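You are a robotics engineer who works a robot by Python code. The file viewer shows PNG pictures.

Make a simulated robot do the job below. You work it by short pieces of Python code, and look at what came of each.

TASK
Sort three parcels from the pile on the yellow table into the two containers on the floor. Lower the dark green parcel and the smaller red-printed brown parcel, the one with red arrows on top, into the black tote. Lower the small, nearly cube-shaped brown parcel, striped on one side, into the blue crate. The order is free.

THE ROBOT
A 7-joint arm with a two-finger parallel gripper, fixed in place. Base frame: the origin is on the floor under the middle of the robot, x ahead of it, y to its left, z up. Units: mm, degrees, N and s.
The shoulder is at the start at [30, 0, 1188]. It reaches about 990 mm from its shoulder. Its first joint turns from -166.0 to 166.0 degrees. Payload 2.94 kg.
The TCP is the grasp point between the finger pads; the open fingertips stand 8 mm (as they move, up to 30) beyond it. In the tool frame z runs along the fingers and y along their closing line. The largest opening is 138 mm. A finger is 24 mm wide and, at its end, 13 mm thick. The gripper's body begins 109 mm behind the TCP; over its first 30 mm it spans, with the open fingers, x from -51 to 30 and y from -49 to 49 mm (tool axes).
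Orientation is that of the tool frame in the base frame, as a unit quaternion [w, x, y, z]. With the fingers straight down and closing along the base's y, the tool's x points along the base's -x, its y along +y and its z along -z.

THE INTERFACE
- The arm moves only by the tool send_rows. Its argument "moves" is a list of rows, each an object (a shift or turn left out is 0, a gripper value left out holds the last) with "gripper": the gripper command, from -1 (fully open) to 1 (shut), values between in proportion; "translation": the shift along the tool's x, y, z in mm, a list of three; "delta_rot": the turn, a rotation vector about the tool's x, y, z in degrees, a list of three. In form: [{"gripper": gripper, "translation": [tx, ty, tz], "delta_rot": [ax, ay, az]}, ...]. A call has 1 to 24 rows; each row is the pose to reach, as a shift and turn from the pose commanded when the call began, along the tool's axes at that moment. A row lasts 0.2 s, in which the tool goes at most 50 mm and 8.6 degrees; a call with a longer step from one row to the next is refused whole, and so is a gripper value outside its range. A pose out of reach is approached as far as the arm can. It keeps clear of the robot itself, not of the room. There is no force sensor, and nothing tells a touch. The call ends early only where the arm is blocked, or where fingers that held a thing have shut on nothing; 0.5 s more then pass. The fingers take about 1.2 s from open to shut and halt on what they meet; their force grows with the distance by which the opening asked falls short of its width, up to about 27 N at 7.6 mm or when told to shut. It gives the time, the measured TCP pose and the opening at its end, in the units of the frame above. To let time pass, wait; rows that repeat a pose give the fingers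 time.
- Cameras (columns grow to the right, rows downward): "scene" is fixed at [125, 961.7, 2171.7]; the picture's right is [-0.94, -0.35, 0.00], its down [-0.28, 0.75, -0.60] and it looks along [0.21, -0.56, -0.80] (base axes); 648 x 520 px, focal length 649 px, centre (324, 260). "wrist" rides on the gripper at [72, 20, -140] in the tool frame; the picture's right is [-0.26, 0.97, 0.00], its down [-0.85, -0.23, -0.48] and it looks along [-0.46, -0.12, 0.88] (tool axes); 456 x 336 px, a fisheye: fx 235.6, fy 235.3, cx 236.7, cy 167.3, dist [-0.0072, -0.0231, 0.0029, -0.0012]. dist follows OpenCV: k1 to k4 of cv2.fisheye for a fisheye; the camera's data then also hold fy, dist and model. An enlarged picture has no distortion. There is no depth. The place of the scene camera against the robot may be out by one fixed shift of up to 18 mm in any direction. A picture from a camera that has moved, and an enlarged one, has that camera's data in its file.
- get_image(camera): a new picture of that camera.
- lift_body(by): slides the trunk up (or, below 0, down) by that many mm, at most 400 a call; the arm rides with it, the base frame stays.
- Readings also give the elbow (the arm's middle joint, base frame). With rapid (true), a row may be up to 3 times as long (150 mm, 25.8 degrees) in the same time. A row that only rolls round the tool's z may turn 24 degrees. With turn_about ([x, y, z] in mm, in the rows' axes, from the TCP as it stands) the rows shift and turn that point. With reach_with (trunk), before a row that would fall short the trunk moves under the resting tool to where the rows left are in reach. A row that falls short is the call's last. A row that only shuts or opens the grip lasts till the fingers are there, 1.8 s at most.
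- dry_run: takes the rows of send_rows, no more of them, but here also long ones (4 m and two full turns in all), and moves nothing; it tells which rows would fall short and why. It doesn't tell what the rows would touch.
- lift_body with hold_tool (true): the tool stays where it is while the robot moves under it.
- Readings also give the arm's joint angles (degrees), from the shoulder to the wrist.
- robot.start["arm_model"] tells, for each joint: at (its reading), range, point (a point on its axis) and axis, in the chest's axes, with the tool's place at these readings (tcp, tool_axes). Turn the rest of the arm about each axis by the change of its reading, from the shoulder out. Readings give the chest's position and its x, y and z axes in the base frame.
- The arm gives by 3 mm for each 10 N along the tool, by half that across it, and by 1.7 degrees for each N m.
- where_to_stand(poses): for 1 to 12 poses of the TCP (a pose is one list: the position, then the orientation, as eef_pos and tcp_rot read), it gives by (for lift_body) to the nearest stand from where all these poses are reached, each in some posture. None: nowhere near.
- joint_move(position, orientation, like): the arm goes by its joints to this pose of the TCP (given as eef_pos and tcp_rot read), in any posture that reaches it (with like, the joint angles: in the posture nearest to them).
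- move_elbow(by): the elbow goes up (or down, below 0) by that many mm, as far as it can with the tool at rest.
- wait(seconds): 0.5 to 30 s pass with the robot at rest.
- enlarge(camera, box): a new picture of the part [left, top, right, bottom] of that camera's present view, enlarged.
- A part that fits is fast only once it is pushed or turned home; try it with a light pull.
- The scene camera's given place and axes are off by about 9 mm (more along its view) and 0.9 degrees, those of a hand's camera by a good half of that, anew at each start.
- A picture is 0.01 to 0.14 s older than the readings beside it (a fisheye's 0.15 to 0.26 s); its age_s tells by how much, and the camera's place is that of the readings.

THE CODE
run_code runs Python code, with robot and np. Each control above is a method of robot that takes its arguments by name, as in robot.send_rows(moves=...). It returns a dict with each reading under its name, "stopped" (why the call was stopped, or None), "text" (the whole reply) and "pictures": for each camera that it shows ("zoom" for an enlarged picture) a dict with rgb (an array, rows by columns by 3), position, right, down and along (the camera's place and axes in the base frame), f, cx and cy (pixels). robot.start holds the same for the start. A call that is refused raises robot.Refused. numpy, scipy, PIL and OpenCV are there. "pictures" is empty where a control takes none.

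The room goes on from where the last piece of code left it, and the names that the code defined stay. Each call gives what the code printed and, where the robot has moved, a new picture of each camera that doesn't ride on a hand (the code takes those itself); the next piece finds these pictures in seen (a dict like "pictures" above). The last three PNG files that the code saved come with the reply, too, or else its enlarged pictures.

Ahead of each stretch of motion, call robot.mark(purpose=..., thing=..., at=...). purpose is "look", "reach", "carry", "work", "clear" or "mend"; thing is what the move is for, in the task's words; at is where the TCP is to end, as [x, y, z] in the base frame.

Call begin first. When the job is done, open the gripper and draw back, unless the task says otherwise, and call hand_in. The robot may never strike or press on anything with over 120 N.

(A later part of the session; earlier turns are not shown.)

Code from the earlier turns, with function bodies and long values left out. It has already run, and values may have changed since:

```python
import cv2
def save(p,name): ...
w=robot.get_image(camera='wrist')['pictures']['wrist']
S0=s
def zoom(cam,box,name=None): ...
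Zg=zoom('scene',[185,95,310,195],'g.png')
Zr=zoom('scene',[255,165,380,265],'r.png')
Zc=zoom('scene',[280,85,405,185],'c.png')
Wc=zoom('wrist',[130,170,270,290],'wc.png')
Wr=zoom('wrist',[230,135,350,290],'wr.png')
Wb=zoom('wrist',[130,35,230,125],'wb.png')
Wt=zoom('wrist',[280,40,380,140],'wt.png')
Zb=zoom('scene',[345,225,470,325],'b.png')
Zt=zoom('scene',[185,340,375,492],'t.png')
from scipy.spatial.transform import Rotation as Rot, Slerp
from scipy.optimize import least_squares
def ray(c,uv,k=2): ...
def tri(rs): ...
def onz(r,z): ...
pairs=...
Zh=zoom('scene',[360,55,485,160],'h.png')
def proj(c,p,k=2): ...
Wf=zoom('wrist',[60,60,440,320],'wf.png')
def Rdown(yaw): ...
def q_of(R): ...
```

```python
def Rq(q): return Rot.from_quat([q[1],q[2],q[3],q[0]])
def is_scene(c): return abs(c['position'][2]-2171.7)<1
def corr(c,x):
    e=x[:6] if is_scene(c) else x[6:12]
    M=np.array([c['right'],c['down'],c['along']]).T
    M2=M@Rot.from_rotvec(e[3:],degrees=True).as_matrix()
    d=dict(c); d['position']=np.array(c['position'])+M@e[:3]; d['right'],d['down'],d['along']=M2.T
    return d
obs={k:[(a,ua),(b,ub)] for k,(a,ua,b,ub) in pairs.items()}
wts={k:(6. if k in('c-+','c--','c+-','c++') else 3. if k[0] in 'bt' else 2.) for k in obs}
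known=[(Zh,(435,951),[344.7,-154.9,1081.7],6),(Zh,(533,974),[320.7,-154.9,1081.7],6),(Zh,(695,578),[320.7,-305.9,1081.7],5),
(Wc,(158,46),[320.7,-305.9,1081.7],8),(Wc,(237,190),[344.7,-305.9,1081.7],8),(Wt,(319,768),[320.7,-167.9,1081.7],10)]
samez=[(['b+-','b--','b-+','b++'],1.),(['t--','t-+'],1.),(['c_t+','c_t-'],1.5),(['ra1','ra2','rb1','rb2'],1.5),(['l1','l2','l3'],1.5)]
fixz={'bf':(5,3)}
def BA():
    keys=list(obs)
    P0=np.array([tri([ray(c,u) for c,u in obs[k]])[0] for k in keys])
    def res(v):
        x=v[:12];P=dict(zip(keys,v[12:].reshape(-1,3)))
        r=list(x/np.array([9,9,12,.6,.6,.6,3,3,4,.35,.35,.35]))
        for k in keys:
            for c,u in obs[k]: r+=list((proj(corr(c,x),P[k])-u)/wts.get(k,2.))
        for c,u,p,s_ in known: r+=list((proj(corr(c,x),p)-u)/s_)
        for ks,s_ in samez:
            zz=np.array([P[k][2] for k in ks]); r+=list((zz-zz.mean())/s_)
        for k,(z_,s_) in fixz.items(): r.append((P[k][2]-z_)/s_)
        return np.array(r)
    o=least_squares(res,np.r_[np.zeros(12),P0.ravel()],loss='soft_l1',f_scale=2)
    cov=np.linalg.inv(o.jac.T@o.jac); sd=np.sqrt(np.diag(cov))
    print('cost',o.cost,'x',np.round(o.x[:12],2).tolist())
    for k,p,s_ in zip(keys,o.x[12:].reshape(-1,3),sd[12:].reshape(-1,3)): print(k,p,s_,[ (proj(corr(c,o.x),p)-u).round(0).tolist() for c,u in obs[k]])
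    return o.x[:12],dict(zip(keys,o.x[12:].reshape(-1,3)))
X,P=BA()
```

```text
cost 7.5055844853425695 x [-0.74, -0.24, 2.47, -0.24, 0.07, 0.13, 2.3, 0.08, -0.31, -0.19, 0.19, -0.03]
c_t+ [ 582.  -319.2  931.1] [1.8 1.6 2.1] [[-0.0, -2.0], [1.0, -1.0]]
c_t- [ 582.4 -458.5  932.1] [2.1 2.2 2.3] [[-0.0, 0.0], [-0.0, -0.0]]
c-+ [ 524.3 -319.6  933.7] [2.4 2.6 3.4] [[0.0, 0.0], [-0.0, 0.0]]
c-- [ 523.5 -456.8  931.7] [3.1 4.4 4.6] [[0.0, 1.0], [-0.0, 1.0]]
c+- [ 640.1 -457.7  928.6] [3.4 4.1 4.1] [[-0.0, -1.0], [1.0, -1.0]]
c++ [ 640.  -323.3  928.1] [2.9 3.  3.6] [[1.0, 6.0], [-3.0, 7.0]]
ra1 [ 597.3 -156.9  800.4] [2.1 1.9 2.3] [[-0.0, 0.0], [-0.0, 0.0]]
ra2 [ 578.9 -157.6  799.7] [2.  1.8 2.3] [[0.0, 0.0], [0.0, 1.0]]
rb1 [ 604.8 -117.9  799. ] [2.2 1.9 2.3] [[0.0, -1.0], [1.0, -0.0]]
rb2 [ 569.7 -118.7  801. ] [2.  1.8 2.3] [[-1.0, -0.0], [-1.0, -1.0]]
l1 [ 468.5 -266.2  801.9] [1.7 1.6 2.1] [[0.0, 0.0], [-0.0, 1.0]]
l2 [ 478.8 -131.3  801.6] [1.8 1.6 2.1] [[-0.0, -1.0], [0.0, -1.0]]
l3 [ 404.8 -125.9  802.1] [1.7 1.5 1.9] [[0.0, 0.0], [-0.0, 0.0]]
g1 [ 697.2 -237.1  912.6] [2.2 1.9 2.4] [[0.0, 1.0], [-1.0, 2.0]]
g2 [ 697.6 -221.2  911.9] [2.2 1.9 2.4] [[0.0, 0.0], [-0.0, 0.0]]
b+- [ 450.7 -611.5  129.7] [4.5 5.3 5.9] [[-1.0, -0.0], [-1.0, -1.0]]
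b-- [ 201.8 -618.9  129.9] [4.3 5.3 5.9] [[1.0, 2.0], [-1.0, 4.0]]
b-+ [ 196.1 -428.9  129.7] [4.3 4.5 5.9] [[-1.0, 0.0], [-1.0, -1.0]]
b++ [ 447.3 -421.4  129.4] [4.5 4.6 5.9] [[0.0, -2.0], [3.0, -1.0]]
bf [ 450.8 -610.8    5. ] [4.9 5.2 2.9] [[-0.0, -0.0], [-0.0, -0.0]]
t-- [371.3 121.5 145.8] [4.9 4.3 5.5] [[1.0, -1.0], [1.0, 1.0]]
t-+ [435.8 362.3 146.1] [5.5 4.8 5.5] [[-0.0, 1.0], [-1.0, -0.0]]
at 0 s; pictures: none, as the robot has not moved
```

```python
def Z(c,uv,z): return onz(ray(corr(c,X),uv),z)
def vert(c,uv,p):
    o,d=ray(corr(c,X),uv)
    t=((np.array(p[:2])-o[:2])@d[:2])/(d[:2]@d[:2]); return o+t*d
print('green')
G=[Z(Zg,u,912) for u in [(307,122),(1108,327),(940,622),(117,402)]]
for g in G: print(g)
print('bottom',vert(Zg,(962,920),G[2]),vert(Zg,(195,705),G[3]))
print('red')
Rr=[Z(Zr,u,800) for u in [(280,222),(872,372),(742,682),(128,518)]]
for g in Rr: print(g)
print('bottom',vert(Zr,(733,850),Rr[2]),vert(Zr,(143,700),Rr[3]))
print('cube')
C=[Z(Zc,u,931) for u in [(494,105),(895,197),(730,517),(322,413)]]
for g in C: print(g)
print('bottom',vert(Zc,(718,803),C[2]),vert(Zc,(335,705),C[3]))
print('label box')
for u in [(1132,155),(765,742),(1052,840)]: print(Z(Zr,u,802))
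print(vert(Zr,(1050,1018),Z(Zr,(1052,840),802)))
print('tote')
T=[Z(Zt,u,146) for u in [(1079,479),(771,901),(187,478),(513,100)]]
for g in T: print(g)
print('tote floor',vert(Zt,(533,236),T[3]),Z(Zt,(533,236),5),Z(Zt,(772,1003),0),Z(Zt,(222,603),0))
print('crate floor', Z(Zb,(245,762),0),Z(Zb,(900,943),0))
for nm,B in (('G',G),('R',Rr),('C',C),('T',T)):
    B=np.array(B); print(nm,B.mean(0),[round(np.linalg.norm(B[i]-B[i-1]),1) for i in range(4)],[round(np.degrees(np.arctan2(*(B[i]-B[i-1])[1::-1])),1) for i in range(4)])
def Z1(uv,z): return onz(ray(corr(S0,X),uv,1),z)
print('table base',Z1((244,317),5),Z1((340,348),5),Z1((371,267),5))
print('shelf post',Z1((190,297),0),Z1((207,280),0),Z1((60,520),0),Z1((330,60),0))
print('feet',Z1((417,460),0),Z1((473,470),0))
Zp=zoom('scene',[225,35,425,195],'p.png')
Zrob=zoom('scene',[380,150,648,490],'rob.png')
Zs=zoom('scene',[0,0,400,330],'s.png')
```

```text
green
[ 939.8 -316.2  912. ]
[ 697.  -316.2  912. ]
[ 695.9 -195.3  912. ]
[ 937.8 -195.4  912. ]
bottom [ 696.6 -195.   797.8] [ 934.7 -197.5  795.9]
red
[ 680.3 -187.7  800. ]
[ 508.7 -192.5  800. ]
[504.5 -79.  800. ]
[677.3 -74.9 800. ]
bottom [506.6 -78.3 727.8] [678.5 -74.2 722.8]
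cube
[ 640.8 -457.4  931. ]
[ 522.9 -459.5  931. ]
[ 524.1 -321.9  931. ]
[ 640.6 -322.   931. ]
bottom [ 524.  -321.9  824.2] [ 638.9 -322.7  822.2]
label box
[ 467.3 -291.5  802. ]
[491.5 -60.8 802. ]
[411.4 -56.3 802. ]
[408.9 -57.  724.7]
tote
[370.2 121.1 146. ]
[434.5 363.5 146. ]
[776.3 271.  146. ]
[710.7  27.3 146. ]
tote floor [711.9  28.1  -8.3] [708.3  33.8   5. ] [438.1 366.2  -0. ] [776.4 276.2   0. ]
crate floor [ 448.9 -419.4    0. ] [ 192.5 -427.9    0. ]
G [ 817.6 -255.8  912. ] [np.float64(120.9), np.float64(242.7), np.float64(120.9), np.float64(241.9)] [np.float64(-89.0), np.float64(180.0), np.float64(90.5), np.float64(-0.0)]
R [ 592.7 -133.5  800. ] [np.float64(112.9), np.float64(171.7), np.float64(113.6), np.float64(172.9)] [np.float64(-88.5), np.float64(-178.4), np.float64(92.1), np.float64(1.4)]
C [ 582.1 -390.2  931. ] [np.float64(135.4), np.float64(117.9), np.float64(137.6), np.float64(116.5)] [np.float64(-89.9), np.float64(-179.0), np.float64(89.5), np.float64(-0.1)]
T [572.9 195.7 146. ] [np.float64(353.2), np.float64(250.8), np.float64(354.1), np.float64(252.4)] [np.float64(164.6), np.float64(75.1), np.float64(-15.1), np.float64(-105.1)]
table base [ 873.8 -164.3    5. ] [ 478.3 -165.8    5. ] [ 484. -564.    5.]
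shelf post [1115.8 -176.9    0. ] [1089.1 -274.4    0. ] [1113.5  730.     0. ] [ 1110.8 -1793.7     0. ]
feet [ 92.3 144.1   0. ] [-92.8 111.7   0. ]
{'position': array([ 125. ,  961.7, 2171.7]), 'right': array([-0.9, -0.3,  0. ]), 'down': array([-0.3,  0.8, -0.6]), 'along': array([ 0.2, -0.6, -0.8]), 'f': 2101.5, 'cx': 320.8, 'cy': 729.8, 'age_s': 0.103} (520, 648, 3)
{'position': array([ 125. ,  961.7, 2171.7]), 'right': array([-0.9, -0.3,  0. ]), 'down': array([-0.3,  0.8, -0.6]), 'along': array([ 0.2, -0.6, -0.8]), 'f': 992.0, 'cx': 152.5, 'cy': 168.2, 'age_s': 0.103} (520, 648, 3)
{'position': array([ 125. ,  961.7, 2171.7]), 'right': array([-0.9, -0.3,  0. ]), 'down': array([-0.3,  0.8, -0.6]), 'along': array([ 0.2, -0.6, -0.8]), 'f': 1022.1, 'cx': 510.5, 'cy': 409.7, 'age_s': 0.103} (520, 648, 3)
at 0 s; pictures: p.png, rob.png, s.png
```

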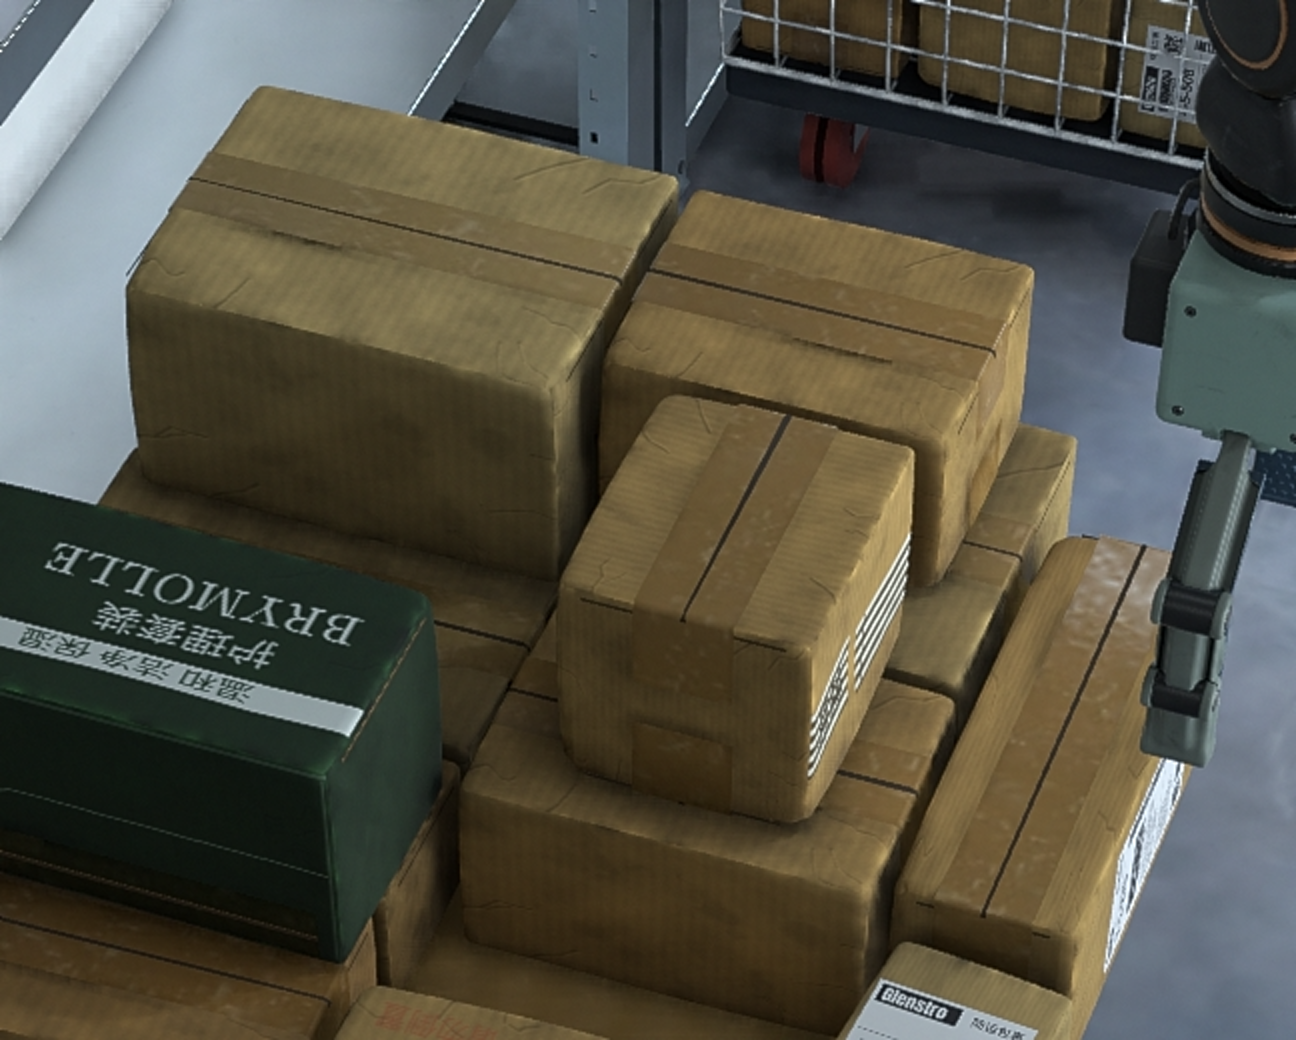

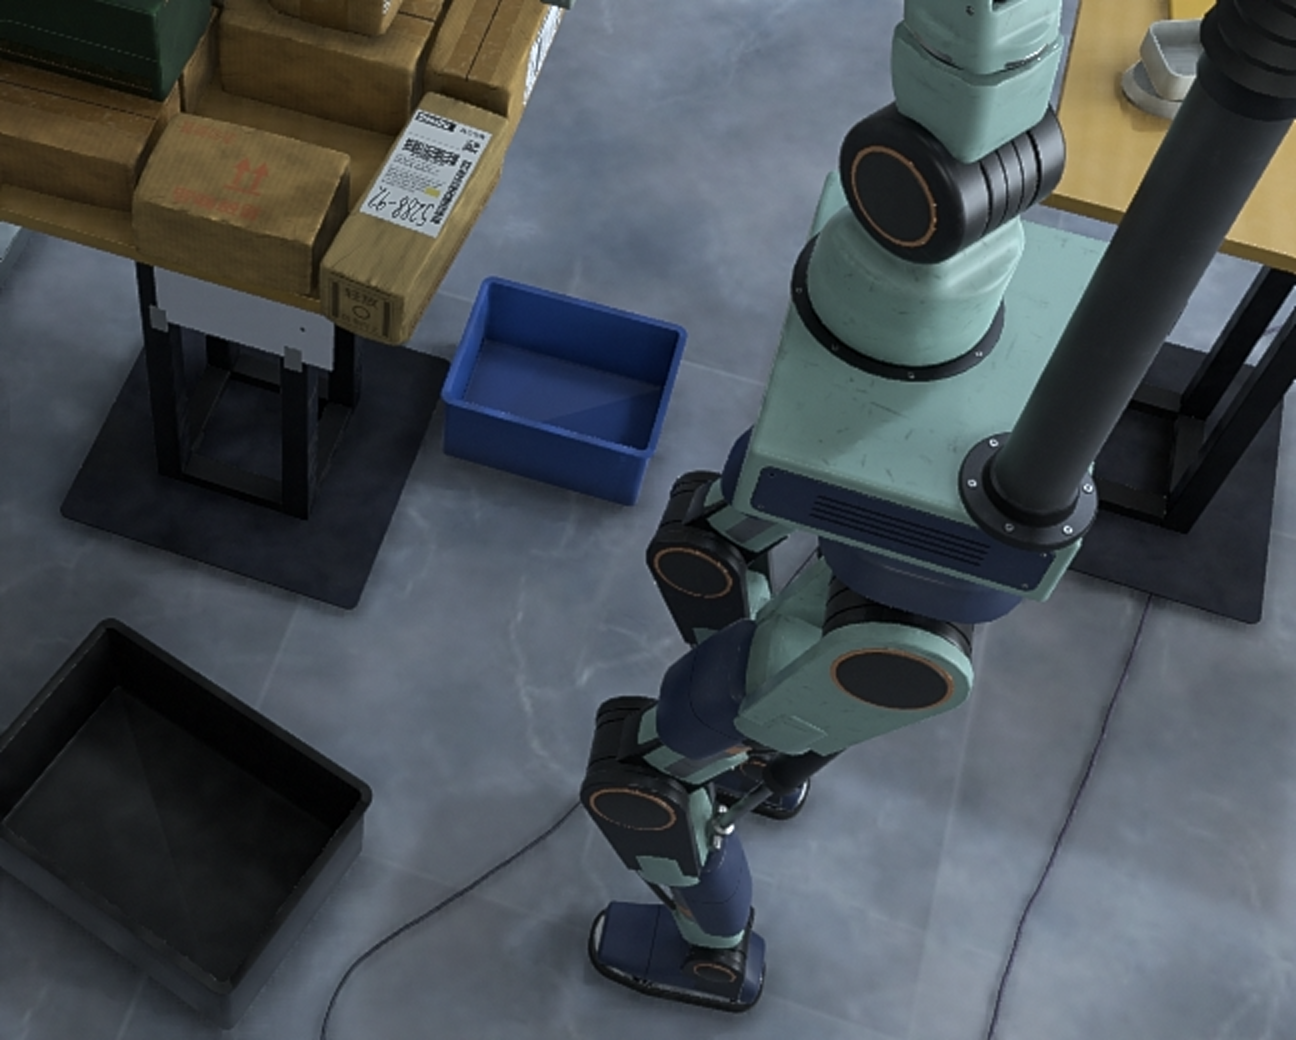

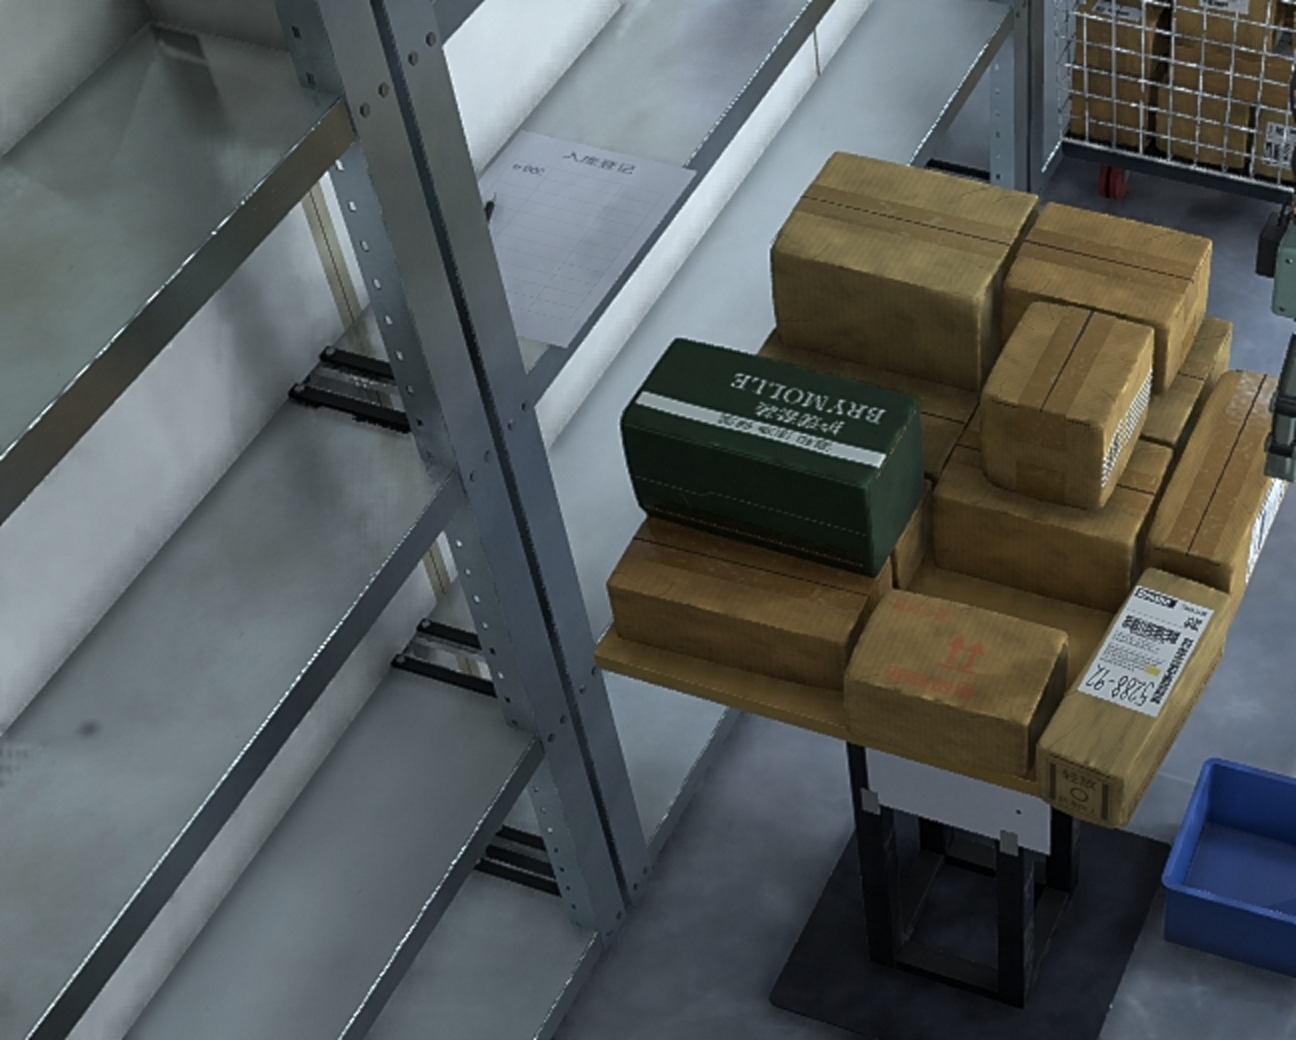

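```python
AM=robot.start['arm_model']
A0=np.array(AM['at']);PT=np.array(AM['point']);AX=np.array(AM['axis']);AX/=np.linalg.norm(AX,axis=1)[:,None];RG=np.array(AM['range'])
def fk(q,chest=(0,0,1188.5)):
    R=np.eye(3);t=np.zeros(3);pts=[]
    for i in range(7):
        pts.append(R@PT[i]+t)
        Ri=Rot.from_rotvec(AX[i]*(q[i]-A0[i]),degrees=True).as_matrix()
        t=t+R@(PT[i]-Ri@PT[i]);R=R@Ri
    return R@np.array(AM['tcp'])+t+chest,Rot.from_matrix(R@np.array(AM['tool_axes']).T),np.array(pts)+chest
def ik(p,R,cz,q0=A0,w3=.05):
    def r(q):
        a,b,_=fk(q,(0,0,cz)); return np.r_[a-p,5*(b*R.inv()).as_rotvec(degrees=True),w3*q[2],.003*(q-q0)]
    o=least_squares(r,np.clip(q0,RG[:,0]+.1,RG[:,1]-.1),bounds=(RG[:,0],RG[:,1]))
    return o.x,np.linalg.norm(o.fun[:6])
def ori(head,tilt,roll=0):
    # fingers lean by tilt toward heading; roll 0: camera underneath, 180: camera on top
    return Rot.from_euler('z',head,degrees=True)*Rot.from_euler('y',-tilt,degrees=True)*Rdown(0)*Rot.from_euler('z',roll,degrees=True)
def test(nm,p,R,cz,q0=A0):
    q,e=ik(np.array(p,float),R,cz,np.array(q0,float));pts=fk(q,(0,0,cz))[2]
    print(nm,q,'err %.1f'%e,'elb',pts[3],'wr',pts[5],'d %.0f'%np.linalg.norm(pts[5]-pts[1]),robot.where_to_stand(poses=[[float(v) for v in p]+q_of(R)])['text'])
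    return q
tc=np.array([573,196,0.]);tu=np.array([np.cos(np.radians(-15.2)),np.sin(np.radians(-15.2)),0]);tv=np.array([-tu[1],tu[0],0]);ez=np.array([0,0,1.])
for t in (15,20,25):
  for roll in (0,180):
    q0=A0.copy();q0[6]=50 if roll==0 else -130
    test(f'cube {t} {roll}',[582,-390,890],ori(-90,t,roll),1188,q0)
    test(' crate',[318,-515,75],ori(-88,t,roll),781,q0)
for t in (25,30,35,40):
    test(f'red {t}',[570,-133,765],ori(1.6,t),1188)
    test(' tote',tc+tu*55+ez*48,ori(-15.2,t),781)
for t in (30,35,40):
    q0=A0.copy();q0[6]=140
    test(f'green {t}',[812,-256,872],ori(0,t,180),1188,q0)
    test(' tote',tc-tu*78+ez*80,ori(74.8,t,180),781,q0)
```

```text
cube 15 0 [ 30.   61.7  -0.1  63.9 -17.4  48.1  70.9] err 0.0 elb [ 318.5 -166.7 1328.5] wr [ 582.  -319.6 1152.7] d 639 by: 0.0
 crate [ 57.2 110.   -0.3  40.6 -24.6  18.   53.6] err 0.0 elb [ 206.9 -274.6  625.7] wr [ 315.5 -444.7  337.7] d 690 by: None
cube 15 180 [  30.    61.7   -0.1   63.8  -17.4   48.1 -109.1] err 0.0 elb [ 318.5 -166.7 1328.4] wr [ 582.  -319.6 1152.7] d 639 by: 0.0
 crate [  57.2  110.    -0.3   40.5  -24.6   18.  -126.4] err 0.0 elb [ 206.9 -274.5  625.7] wr [ 315.6 -444.6  337.7] d 690 by: None
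cube 20 0 [ 28.2  60.6  -0.2  67.6 -25.1  44.9  78.6] err 0.0 elb [ 321.2 -156.2 1334.9] wr [ 582.  -297.  1145.6] d 628 by: 0.0
 crate [ 55.7 108.7  -0.6  46.3 -51.9  12.8  82.3] err 0.0 elb [ 215.8 -272.8  633.3] wr [ 314.7 -422.   330.6] d 680 by: None
cube 20 180 [  28.2   60.6   -0.2   67.5  -25.1   44.9 -101.4] err 0.0 elb [ 321.2 -156.2 1334.9] wr [ 582.  -297.  1145.6] d 628 by: 0.0
 crate [ 55.7 108.7  -0.6  46.3 -51.8  12.8 -97.7] err 0.0 elb [ 215.8 -272.8  633.3] wr [ 314.8 -422.   330.6] d 680 by: None
cube 25 0 [ 26.4  60.   -0.2  70.7 -33.6  42.8  87.2] err 0.0 elb [ 324.6 -146.2 1338.5] wr [ 582.  -275.1 1136.5] d 619 by: 0.0
 crate [ 54.8 108.4   0.2  50.1  90.6 -13.6 -60. ] err 0.0 elb [ 220.9 -270.   634.7] wr [ 314.  -400.1  321.5] d 672 by: -400.0
cube 25 180 [ 26.4  60.   -0.2  70.6 -33.6  42.8 -92.8] err 0.0 elb [ 324.6 -146.2 1338.5] wr [ 582.  -275.1 1136.5] d 619 by: 0.0
 crate [ 54.4 108.4  -0.4  50.1 -88.7  13.2 -60. ] err 0.0 elb [ 222.2 -269.1  634.7] wr [ 314.  -400.1  321.5] d 672 by: -400.0
red 25 [ 18.7  59.3   1.  106.4 -38.4 -11.9  19.4] err 0.0 elb [ 340.1 -104.1 1342.3] wr [ 455.1 -136.2 1011.5] d 480 by: 0.0
 tote [-23.3 118.   -0.   29.7 127.3 -18.6 -93.3] err 13.9 elb [307.3 119.3 581.8] wr [505.6 204.6 304.3] d 704 by: None
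red 30 [ 19.2  60.    0.6 109.5 -29.  -20.2   9.3] err 0.0 elb [ 340.6 -108.1 1338.4] wr [ 434.1 -136.8 1000.6] d 466 by: 0.0
 tote [-24.7 118.   -0.   32.5 105.3 -18.7 -70.3] err 13.1 elb [304.3 126.  581.8] wr [487.6 210.4 293.8] d 701 by: None
red 35 [ 20.1  61.3   0.5 111.9 -25.3 -28.5   4.5] err 0.0 elb [ 341.9 -113.9 1331.2] wr [ 414.1 -137.4  987.8] d 454 by: 0.0
 tote [-26.  118.    0.   35.5  86.3 -21.3 -50.4] err 15.1 elb [301.2 132.5 581.8] wr [469.1 214.6 284. ] d 697 by: None
red 40 [ 21.   63.    0.4 113.7 -23.7 -36.9   1.6] err 0.0 elb [ 344.  -120.6 1320.8] wr [ 395.2 -137.9  973.4] d 446 by: 0.0
 tote [-27.3 118.    0.   38.2  73.2 -25.5 -36.4] err 19.8 elb [298.3 138.4 581.8] wr [451.3 217.3 275.2] d 693 by: None
green 30 [ 21.6  80.1   0.1  33.6  16.8  39.4 147.9] err 0.0 elb [ 365.1 -132.9 1216.5] wr [ 676.  -256.  1107.6] d 700 by: None
 tote [-10.9 105.5   0.3  63.1  95.6  26.5  23.1] err 0.0 elb [361.7  64.1 651.9] wr [462.   85.2 315.6] d 641 by: -400.0
green 35 [ 22.3  75.8   0.1  44.7  26.3  29.1 138.1] err 0.0 elb [ 360.7 -135.5 1243.1] wr [ 656.  -256.  1094.8] d 683 by: -100.0
 tote [ -8.5 107.5   0.3  61.8  98.   31.7  18.7] err 0.0 elb [359.4  49.6 640.3] wr [456.8  65.9 302.8] d 644 by: -400.0
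green 40 [ 23.   73.5   0.3  52.2  41.7  21.7 122.3] err 0.0 elb [ 356.8 -138.4 1257.2] wr [ 637.2 -256.  1080.4] d 668 by: -100.0
 tote [ -6.2 109.9   0.4  59.5  98.4  36.9  16.3] err 0.0 elb [354.9  35.4 626.2] wr [451.9  47.7 288.4] d 650 by: -400.0
at 0 s; pictures: scene
```

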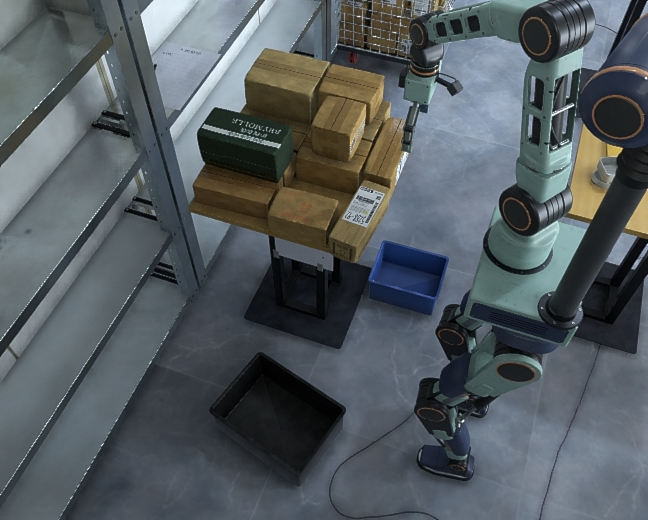

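```python
for zt in (55,62):
  for t in (10,15,20,25,30):
    best=None
    for a in range(-20,80,2):
        q,e=ik(tc+tu*a-tv*20+ez*zt,ori(-15.2,t),781,np.array([-20,110,0,40,40,20,0.]))
        if e>0.5: break
        best=(a,q)
    print(zt,t,best)
cur={'p':np.array(robot.start['eef_pos'],float),'R':Rq(robot.start['tcp_rot'])}
def torows(poses,p0=None,R0=None):
    p0=cur['p'] if p0 is None else p0; R0=cur['R'] if R0 is None else R0
    rows=[]
    for ps in poses:
        r={'translation':[float(v) for v in R0.inv().apply(ps[0]-p0)],'delta_rot':[float(v) for v in (R0.inv()*ps[1]).as_rotvec(degrees=True)]}
        if len(ps)>2 and ps[2] is not None: r['gripper']=float(ps[2])
        rows.append(r)
    return rows
for a in (30,40,50):
    d=robot.dry_run(moves=torows([(np.array([570,-133,900.]),ori(0,20)),(np.array([560,190,880.]),ori(-15,20)),(tc+tu*a-tv*20+ez*650,ori(-15,20)),(tc+tu*a-tv*20+ez*(60+408),ori(-15,20))]))
    print(a,d['text'])
print({k:v for k,v in d.items() if k not in('pictures','text')})
print(list(robot.start.keys()))
```

```text
55 10 (16, array([-20.1, 118. ,  -0.2,  25. , -11.4,  29.3,  45. ]))
55 15 (32, array([-20.5, 118. ,  -0.3,  26.2, -20.4,  24.9,  53.7]))
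55 20 (44, array([-21.3, 118. ,  -0.5,  28. , -33.4,  20.9,  66.8]))
55 25 (52, array([-22.2, 118. ,  -0.4,  30.4, -53. ,  18.4,  86.5]))
55 30 (54, array([-23.3, 118. ,   0.1,  33.4, 102.7, -18.7, -68.9]))
62 10 (24, array([-19.6, 117.8,  -0.4,  23.8, -10.7,  30.6,  43.8]))
62 15 (42, array([-19.9, 118. ,  -0.2,  24.5, -19.2,  26.4,  51.6]))
62 20 (54, array([-20.7, 118. ,  -0.6,  26.3, -30.8,  22.2,  63.5]))
62 25 (62, array([-21.6, 117.8,  -0.7,  29. , -48.7,  19.1,  81.8]))
62 30 (66, array([-22.7, 118. ,  -0.5,  31.5, -71.4,  18.6, 104.8]))
30 every row is in reach
40 every row is in reach
50 every row is in reach
{'stopped': None, 'every row is in reach': ''}
['stopped', 'text', 'time_s', 'eef_pos', 'tcp_rot', 'opening', 'joint angles', 'elbow', 'trunk travel left (down, up)', 'chest position', 'chest axes', 'pictures', 'arm_model']
at 0 s; pictures: scene
```

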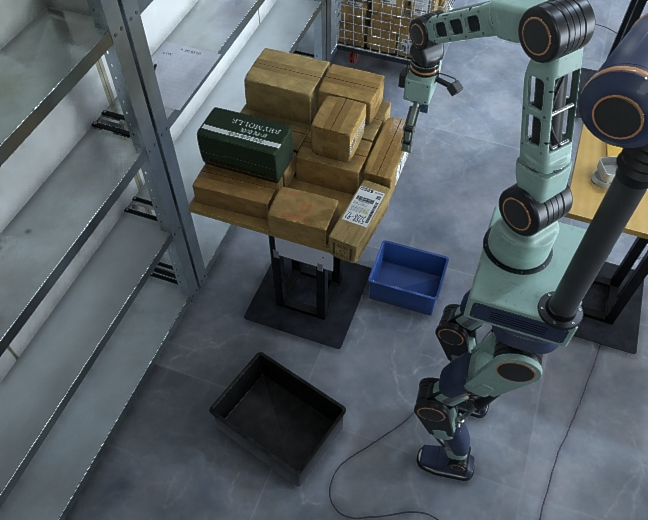

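```python
from scipy.interpolate import BSpline
st=dict(robot.start)
def upd(r,show=True):
    global st
    st=r; cur['p']=np.array(r['eef_pos'],float); cur['R']=Rq(r['tcp_rot'])
    if show: print(r['text'])
    return r
def plan(ctrl,R1=None,rs=(0,1),v=44,w=7.5,acc=14,vend=None,p0=None,R0=None,grip=None):
    """smooth path from the present pose, drawn toward the control points; turn between fractions rs"""
    p0=cur['p'] if p0 is None else p0; R0=cur['R'] if R0 is None else R0
    R1=R0 if R1 is None else R1
    c=np.array([p0]+[np.array(x,float) for x in ctrl]);n=len(c);k=min(2,n-1)
    sp=BSpline(np.r_[np.zeros(k),np.linspace(0,1,n-k+1),np.ones(k)],c,k)
    Pp=sp(np.linspace(0,1,2001));s=np.r_[0,np.cumsum(np.linalg.norm(np.diff(Pp,axis=0),axis=1))];L=s[-1]
    rv=(R0.inv()*R1).as_rotvec(degrees=True)
    f=np.clip((s/L-rs[0])/(rs[1]-rs[0]),0,1);f=.5*f+.5*f*f*(3-2*f)
    dm=np.maximum(np.diff(s),np.diff(f)*np.linalg.norm(rv)*v/w);m=np.r_[0,np.cumsum(dm)];mm=(m[1:]+m[:-1])/2
    vel=np.minimum(v,np.minimum(np.sqrt(2*acc*mm),np.sqrt(2*(vend or acc)*(m[-1]-mm))))
    t=np.r_[0,np.cumsum(dm/np.maximum(vel,1e-6))];N=max(1,int(np.ceil(t[-1])))
    out=[]
    for i,ti in enumerate(np.linspace(0,t[-1],N+1)[1:]):
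        out.append((np.array([np.interp(ti,t,Pp[:,j]) for j in range(3)]),R0*Rot.from_rotvec(rv*np.interp(ti,t,f),degrees=True),grip((i+1)/N) if callable(grip) else grip))
    return out
def go(poses,**kw):
    for i in range(0,len(poses),24):
        r=upd(robot.send_rows(moves=torows(poses[i:i+24]),**kw))
        if r['stopped'] or np.linalg.norm(cur['p']-poses[i:i+24][-1][0])>8: raise RuntimeError('stopped/short: %s'%r['stopped'])
    return r
def grip(g): return upd(robot.send_rows(moves=[{'gripper':float(g)}]))
def gval(op): return 1-2*op/138.
boxes={'pile':([395,-680,695],[955,-55,825]),'back':([500,-660,800],[950,-465,940])}
def dbox(p,b): return np.linalg.norm(np.maximum(0,np.maximum(np.array(b[0])-p,p-np.array(b[1]))))
def check(poses,cz,q0=None,every=3):
    q=np.array(st['joint angles'] if q0 is None else q0,float)
    for i,ps in enumerate(poses):
        c=cz[i] if hasattr(cz,'__len__') else cz
        q,e=ik(ps[0],ps[1],c,q);pts=fk(q,(0,0,c))[2]
        seg=lambda a,b:min(dbox(a+(b-a)*t,bb) for t in np.linspace(0,1,15) for bb in boxes.values())
        if i%every==0 or i==len(poses)-1 or e>1: print(i,ps[0],q,'e%.1f'%e,'clear up/fore/hand %.0f %.0f %.0f'%(seg(pts[1],pts[3]),seg(pts[3],pts[5]),seg(pts[5],ps[0])))
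    return q
Rc=ori(-90,15,0); zc=Rc.apply([0,0,1]); gc=np.array([582,-390,896.]); pre=gc-zc*85
pl=plan([pre-zc*80,pre],Rc,rs=(0,.9))
print(len(pl)); q=check(pl,1188.5)
print(robot.dry_run(moves=torows(pl))['text'])
print(robot.dry_run(moves=torows([(pre,Rc),(gc,Rc),(gc+ez*60,Rc),(np.array([240,-470,950.]),Rc),(np.array([240,-500,680.]),Rc),(np.array([318,-518,640.]),Rc),(np.array([318,-518,478.]),Rc)]))['text'])
print('front boxes', Z(Zc,(1150,980),822), Z(Wb,(780,838),725),Z(Wb,(845,803),725))
```

```text
16
0 [ 339.6 -240.  1088.7] [ 37.8   8.5  -0.  117.6   0.   53.5 -36.7] e0.0 clear up/fore/hand 518 504 269
3 [ 397.2 -265.9 1079.3] [ 35.3  16.   -0.  109.2  -1.3  51.4 -16.4] e0.0 clear up/fore/hand 518 476 254
6 [ 450.4 -290.6 1067.7] [ 32.6  23.1  -0.  101.2  -5.1  49.6  10.7] e0.0 clear up/fore/hand 518 452 222
9 [ 500.  -314.7 1052.6] [ 30.   31.   -0.   91.6 -10.3  50.1  38.4] e0.0 clear up/fore/hand 518 430 188
12 [ 556.1 -345.4 1023.4] [ 28.   43.   -0.   76.3 -15.1  54.2  64.7] e0.0 clear up/fore/hand 518 394 146
15 [ 582.  -368.   978.1] [ 28.3  52.1  -0.   67.2 -16.2  54.5  70.4] e0.0 clear up/fore/hand 509 344 104
every row is in reach
every row is in reach
front boxes [ 391.6 -301.1  822. ] [ 390.6 -305.7  725. ] [ 385.5 -283.7  725. ]
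at 0 s; pictures: scene
```

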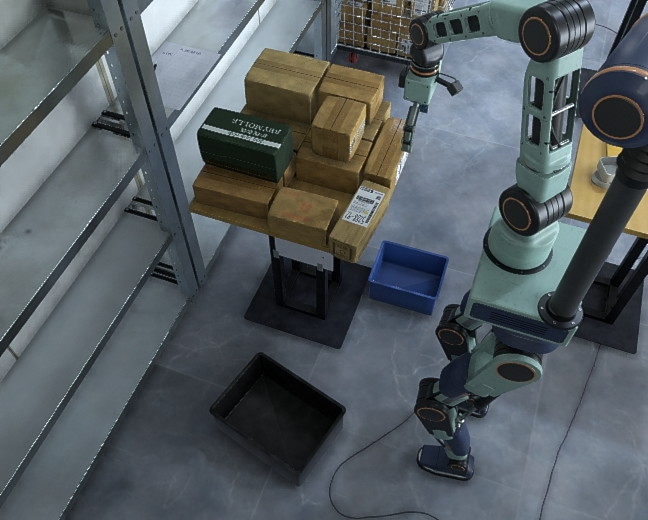

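```python
boxes['pile']=([380,-680,695],[955,-55,825])
robot.mark(purpose='reach',thing='small cube-shaped striped brown parcel',at=gc.tolist())
go(pl)
def draw(c,polys,name,x=None,k=2):
    im=cv2.resize(c['rgb'],None,fx=k,fy=k,interpolation=cv2.INTER_CUBIC).copy();cc=corr(c,X if x is None else x)
    for poly in polys:
        u=np.array([proj(cc,p,k) for p in poly])
        if len(u)==1: cv2.circle(im,tuple(int(round(a)) for a in u[0]),4,(255,0,0),1)
        else: cv2.polylines(im,[np.round(u).astype(np.int32)],True,(255,0,255),1)
    save(im,name)
W1=zoom('wrist',[90,60,380,300]); draw(W1,[C],'w1.png')
Z1c=zoom('scene',[260,20,440,180]); draw(Z1c,[C],'z1.png')
```

```text
time_s: 3.6
eef_pos: [581.6, -367.7, 977.7]
tcp_rot: [0.09, 0.701, 0.701, -0.094]
opening: 138.1
joint angles: [16.6, 54.0, -21.9, 66.8, 5.4, 54.2, 58.3]
elbow: [321.9, -100.7, 1372.1]
joints allow a turn about the tool's z of: [130.0, -260.0]
trunk travel left (down, up): [-408.0, 46.0]
chest position: [1.2, 0.1, 1188.8]
chest axes: [[1.0, 0.0, -0.0001], [0.0, 1.0, 0.0], [0.0001, 0.0, 1.0]]
{'position': array([ 602.2, -262.6, 1095.6]), 'right': array([ 1. , -0.3,  0.1]), 'down': array([-0.2, -0.7,  0.7]), 'along': array([-0.1, -0.7, -0.7]), 'f': 272.4, 'cx': 231.6, 'cy': 202.6, 'age_s': 0.187} (456, 456, 3)
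{'position': array([ 125. ,  961.7, 2171.7]), 'right': array([-0.9, -0.3,  0. ]), 'down': array([-0.3,  0.8, -0.6]), 'along': array([ 0.2, -0.6, -0.8]), 'f': 2108.0, 'cx': 239.5, 'cy': 780.0, 'age_s': 0.11} (520, 648, 3)
at 4 s; pictures: scene, w1.png, z1.png
```

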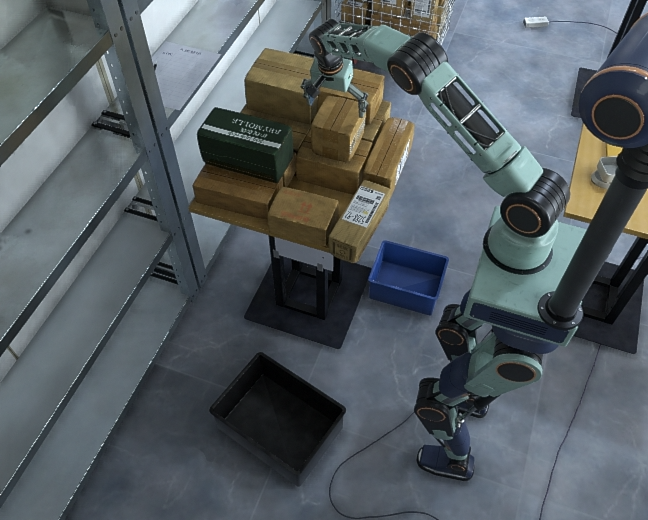

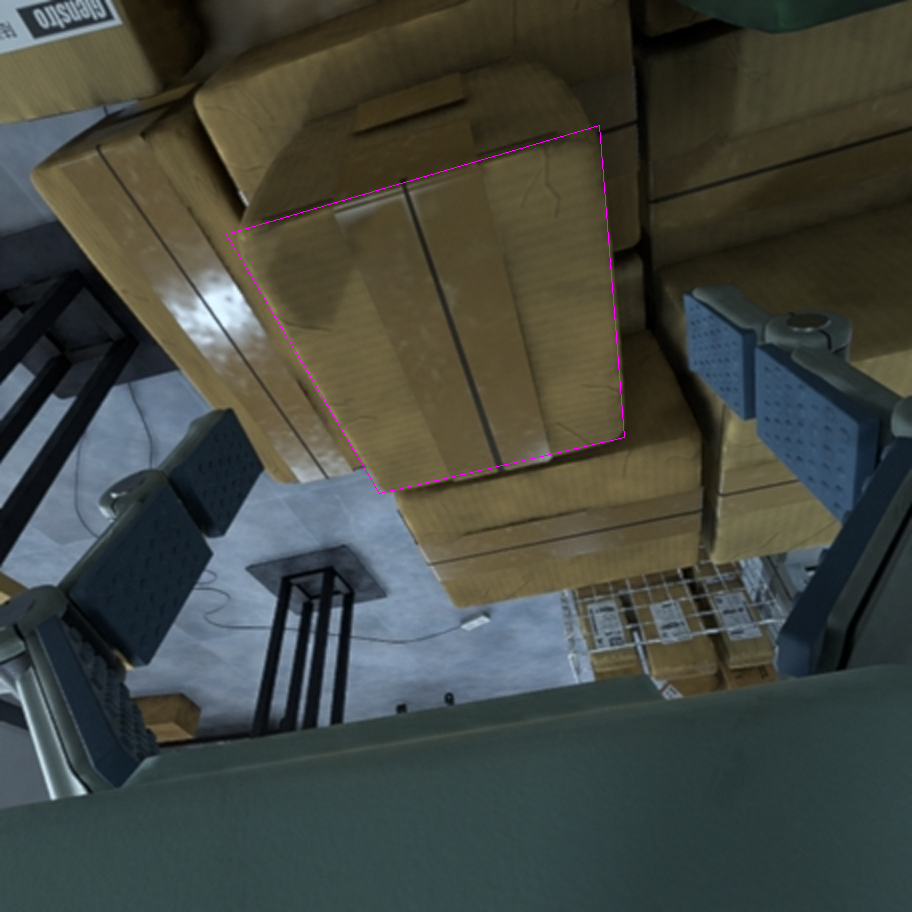

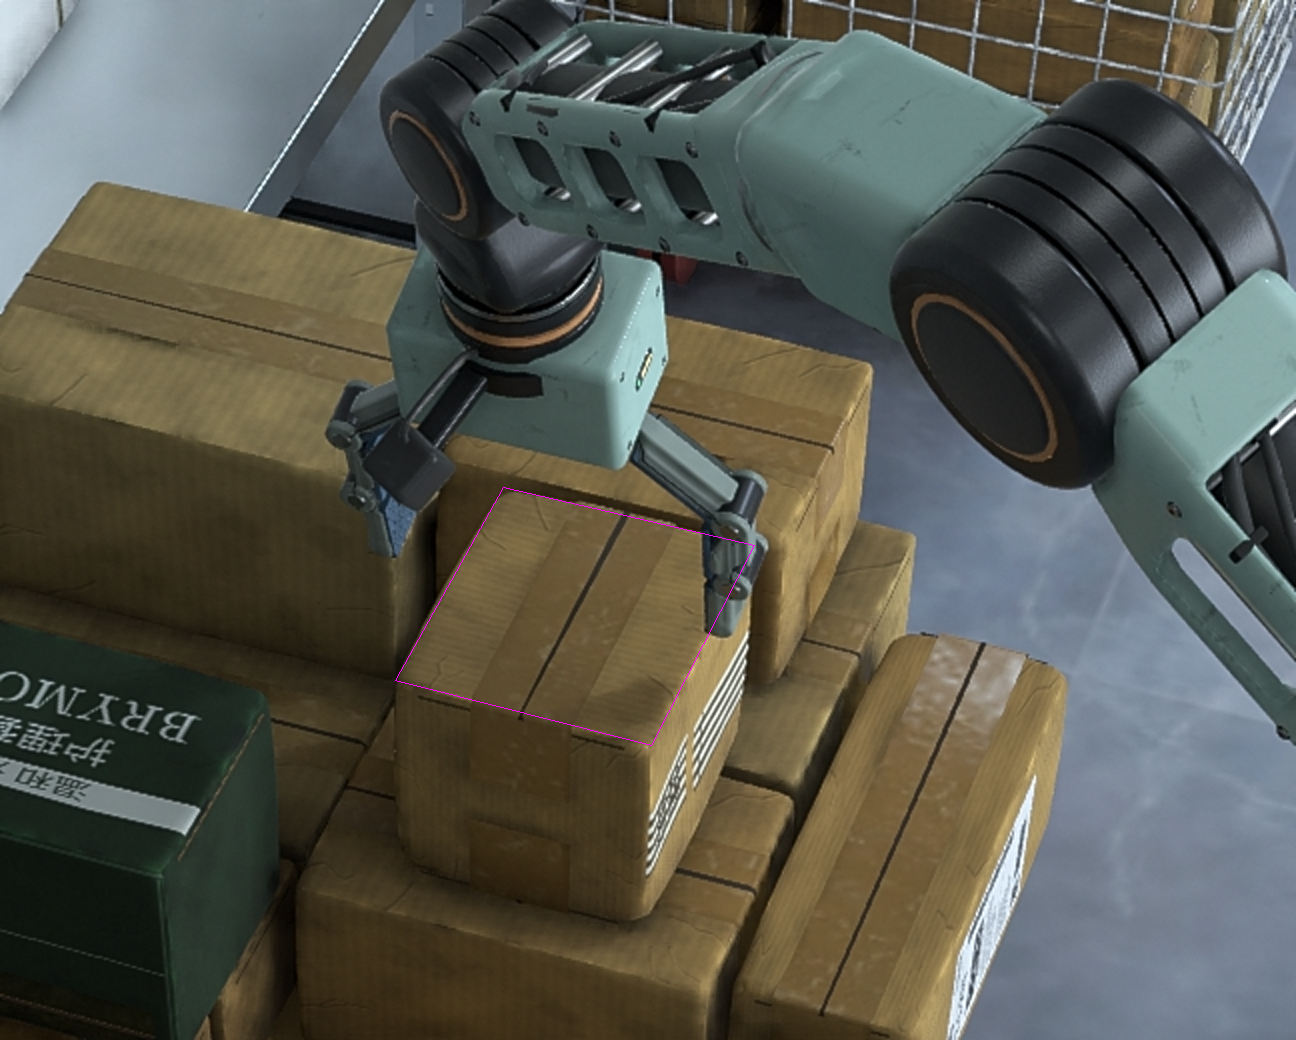

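```python
obs['c_t+'].append((W1,(404,180)));obs['c_t-'].append((W1,(501,471)))
gc=np.array([582.3,-389,895.])
go(plan([gc],Rc,v=30,acc=10)+[(gc,Rc,1)])
W2=zoom('wrist',[90,60,380,300]); draw(W2,[C],'w1.png')
Z2=zoom('scene',[260,20,440,180]); draw(Z2,[C],'z1.png')
```

```text
time_s: 6.3
eef_pos: [583.4, -389.6, 894.4]
tcp_rot: [0.093, 0.702, 0.699, -0.094]
opening: 119.9
joint angles: [19.5, 63.2, -20.7, 63.3, 6.8, 48.0, 58.0]
elbow: [345.1, -124.5, 1321.0]
joints allow a turn about the tool's z of: [130.0, -260.0]
trunk travel left (down, up): [-408.0, 46.0]
chest position: [1.1, 0.1, 1188.8]
chest axes: [[1.0, 0.0, 0.0], [0.0, 1.0, 0.0], [0.0, 0.0, 1.0]]
{'position': array([ 604.2, -284.1, 1012.1]), 'right': array([ 1. , -0.3,  0.1]), 'down': array([-0.2, -0.7,  0.7]), 'along': array([-0.1, -0.7, -0.7]), 'f': 272.4, 'cx': 231.6, 'cy': 202.6, 'age_s': 0.169} (456, 456, 3)
{'position': array([ 125. ,  961.7, 2171.7]), 'right': array([-0.9, -0.3,  0. ]), 'down': array([-0.3,  0.8, -0.6]), 'along': array([ 0.2, -0.6, -0.8]), 'f': 2108.0, 'cx': 239.5, 'cy': 780.0, 'age_s': 0.092} (520, 648, 3)
at 6 s; pictures: scene, w1.png, z1.png
```

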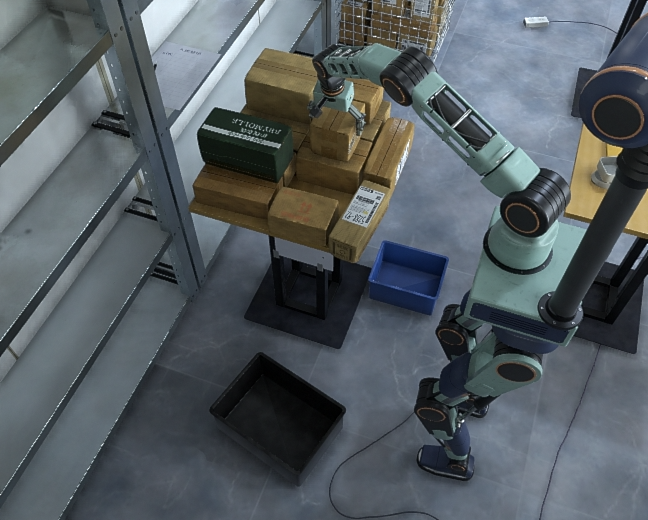

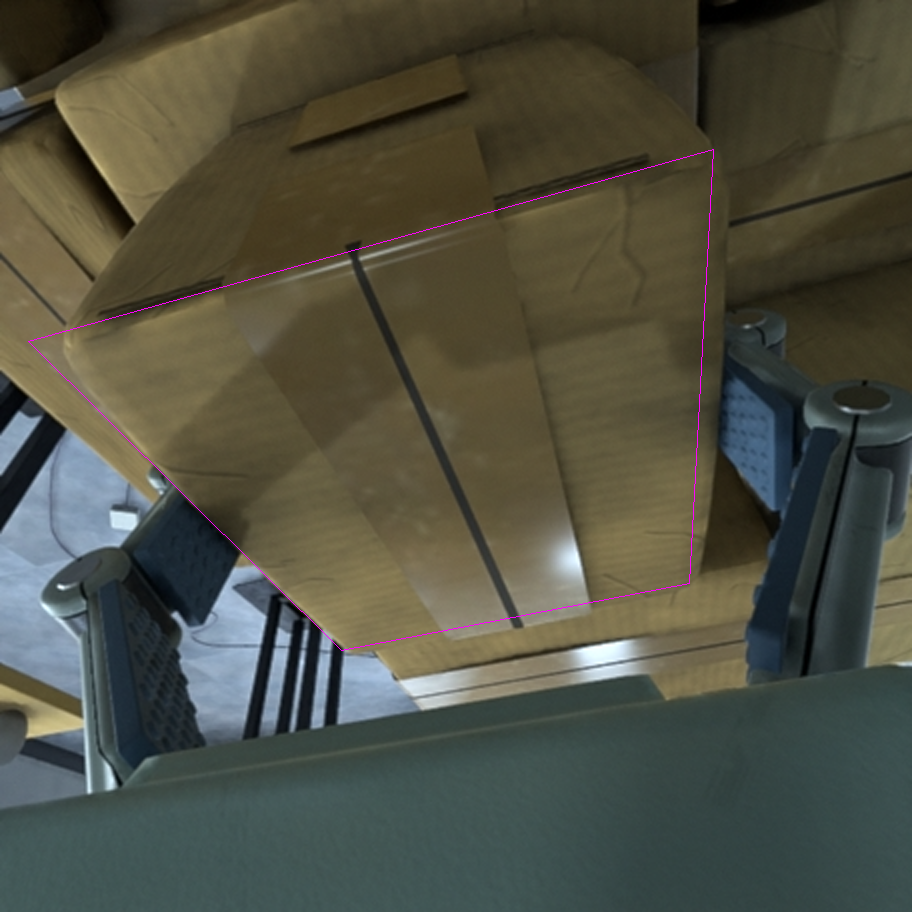

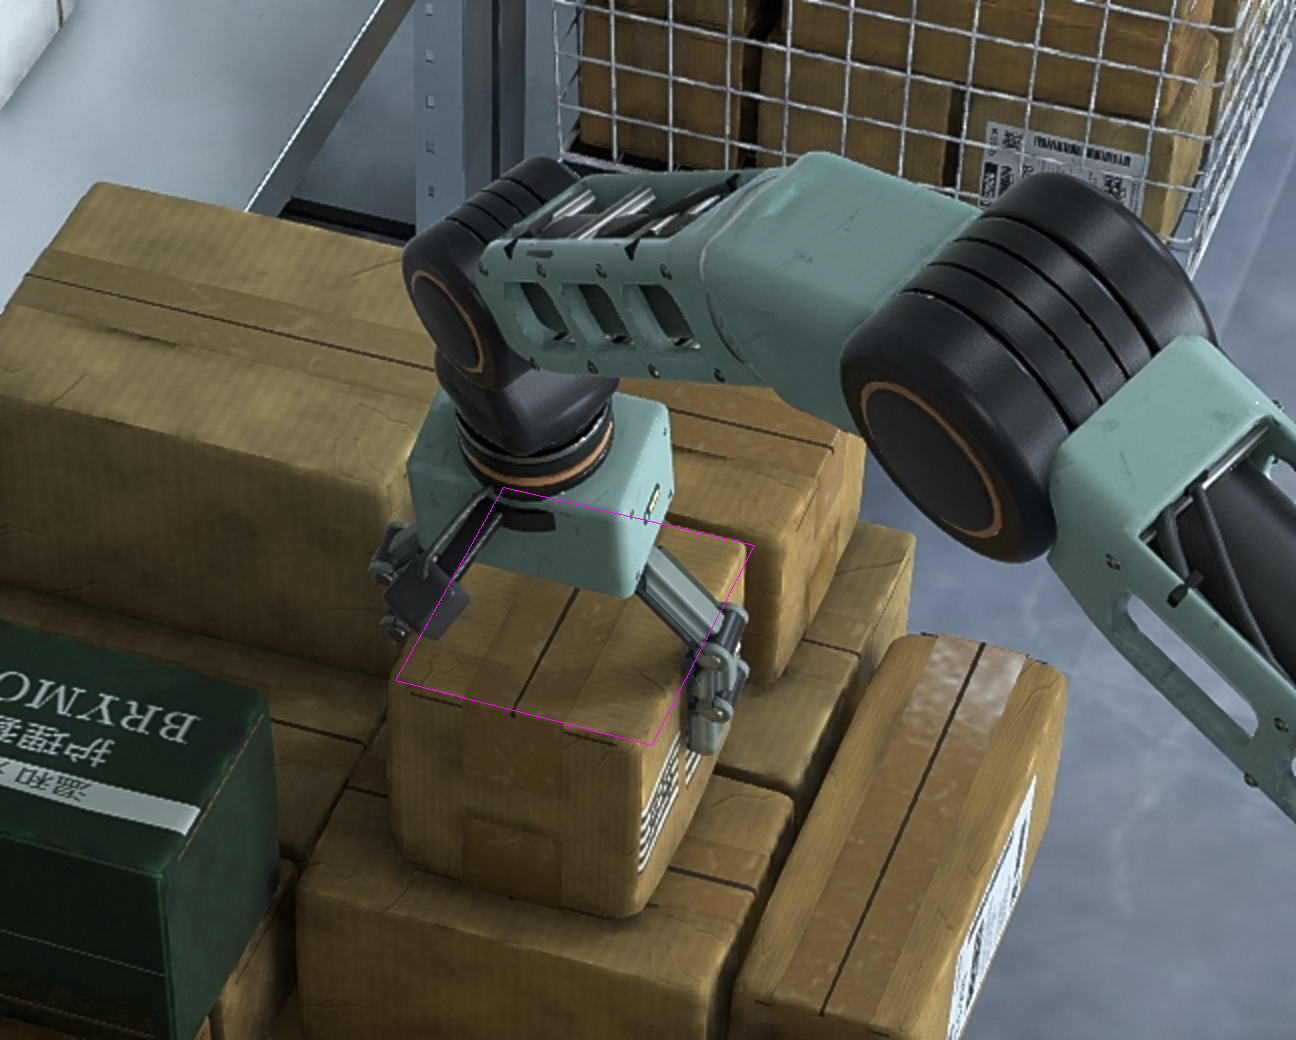

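```python
p=cur['p']
pl=plan([p+[0,6,100],[235,-470,1000],[240,-500,800],[245,-505,650]],Rc)
cl=min(dbox(ps[0]+np.array(o),boxes['pile']) for ps in pl[4:] for o in ([61,0,-74],[100,0,50],[80,0,-15],[-61,0,-74]))
print(len(pl),cl); check(pl,1188.5)
d=robot.dry_run(moves=torows(pl))['text'];print(d)
assert cl>40 and 'every row' in d
robot.mark(purpose='carry',thing='small cube-shaped striped brown parcel into the blue crate',at=[320,-518,80])
go(pl)
W3=zoom('wrist',[90,60,380,300],'w1.png')
w=robot.get_image(camera='wrist')['pictures']['wrist'];save(cv2.resize(w['rgb'],None,fx=2,fy=2),'w.png')
```

```text
20 35.0
0 [ 583.2 -389.2  901.7] [ 29.7  60.8  -0.2  63.8 -17.3  49.1  71.1] e0.0 clear up/fore/hand 483 268 76
3 [ 531.  -397.8  974.9] [ 33.1  47.7  -0.   76.4 -17.   48.8  67.6] e0.0 clear up/fore/hand 506 328 76
6 [ 410.5 -426.5  997.2] [ 43.   35.   -0.   96.  -17.4  39.9  59.7] e0.0 clear up/fore/hand 508 350 113
9 [ 290.2 -459.3  979.8] [ 56.2  30.2   0.  108.4 -17.   29.9  47.9] e0.0 clear up/fore/hand 508 376 179
12 [ 238.  -487.9  879.1] [ 63.4  42.3  -0.1 108.9 -23.8  16.7  48.7] e0.0 clear up/fore/hand 508 334 152
15 [ 241.7 -500.   753. ] [ 63.6  60.7  -0.3 100.  -47.9   8.6  73.2] e0.0 clear up/fore/hand 506 236 138
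18 [ 244.7 -504.7  657.5] [ 63.6  75.1  -0.1  89.2 -71.3   6.9  96.7] e0.0 clear up/fore/hand 462 165 135
19 [ 245. -505.  650.] [ 63.7  76.3  -0.   88.1 -72.5   6.9  97.9] e0.0 clear up/fore/hand 456 161 135
every row is in reach
Traceback (most recent call last):
  File "code14", line 6, in <module>
    assert cl>40 and 'every row' in d
           ^^^^^^^^^^^^^^^^^^^^^^^^^^
AssertionError
at 6 s; pictures: scene
```

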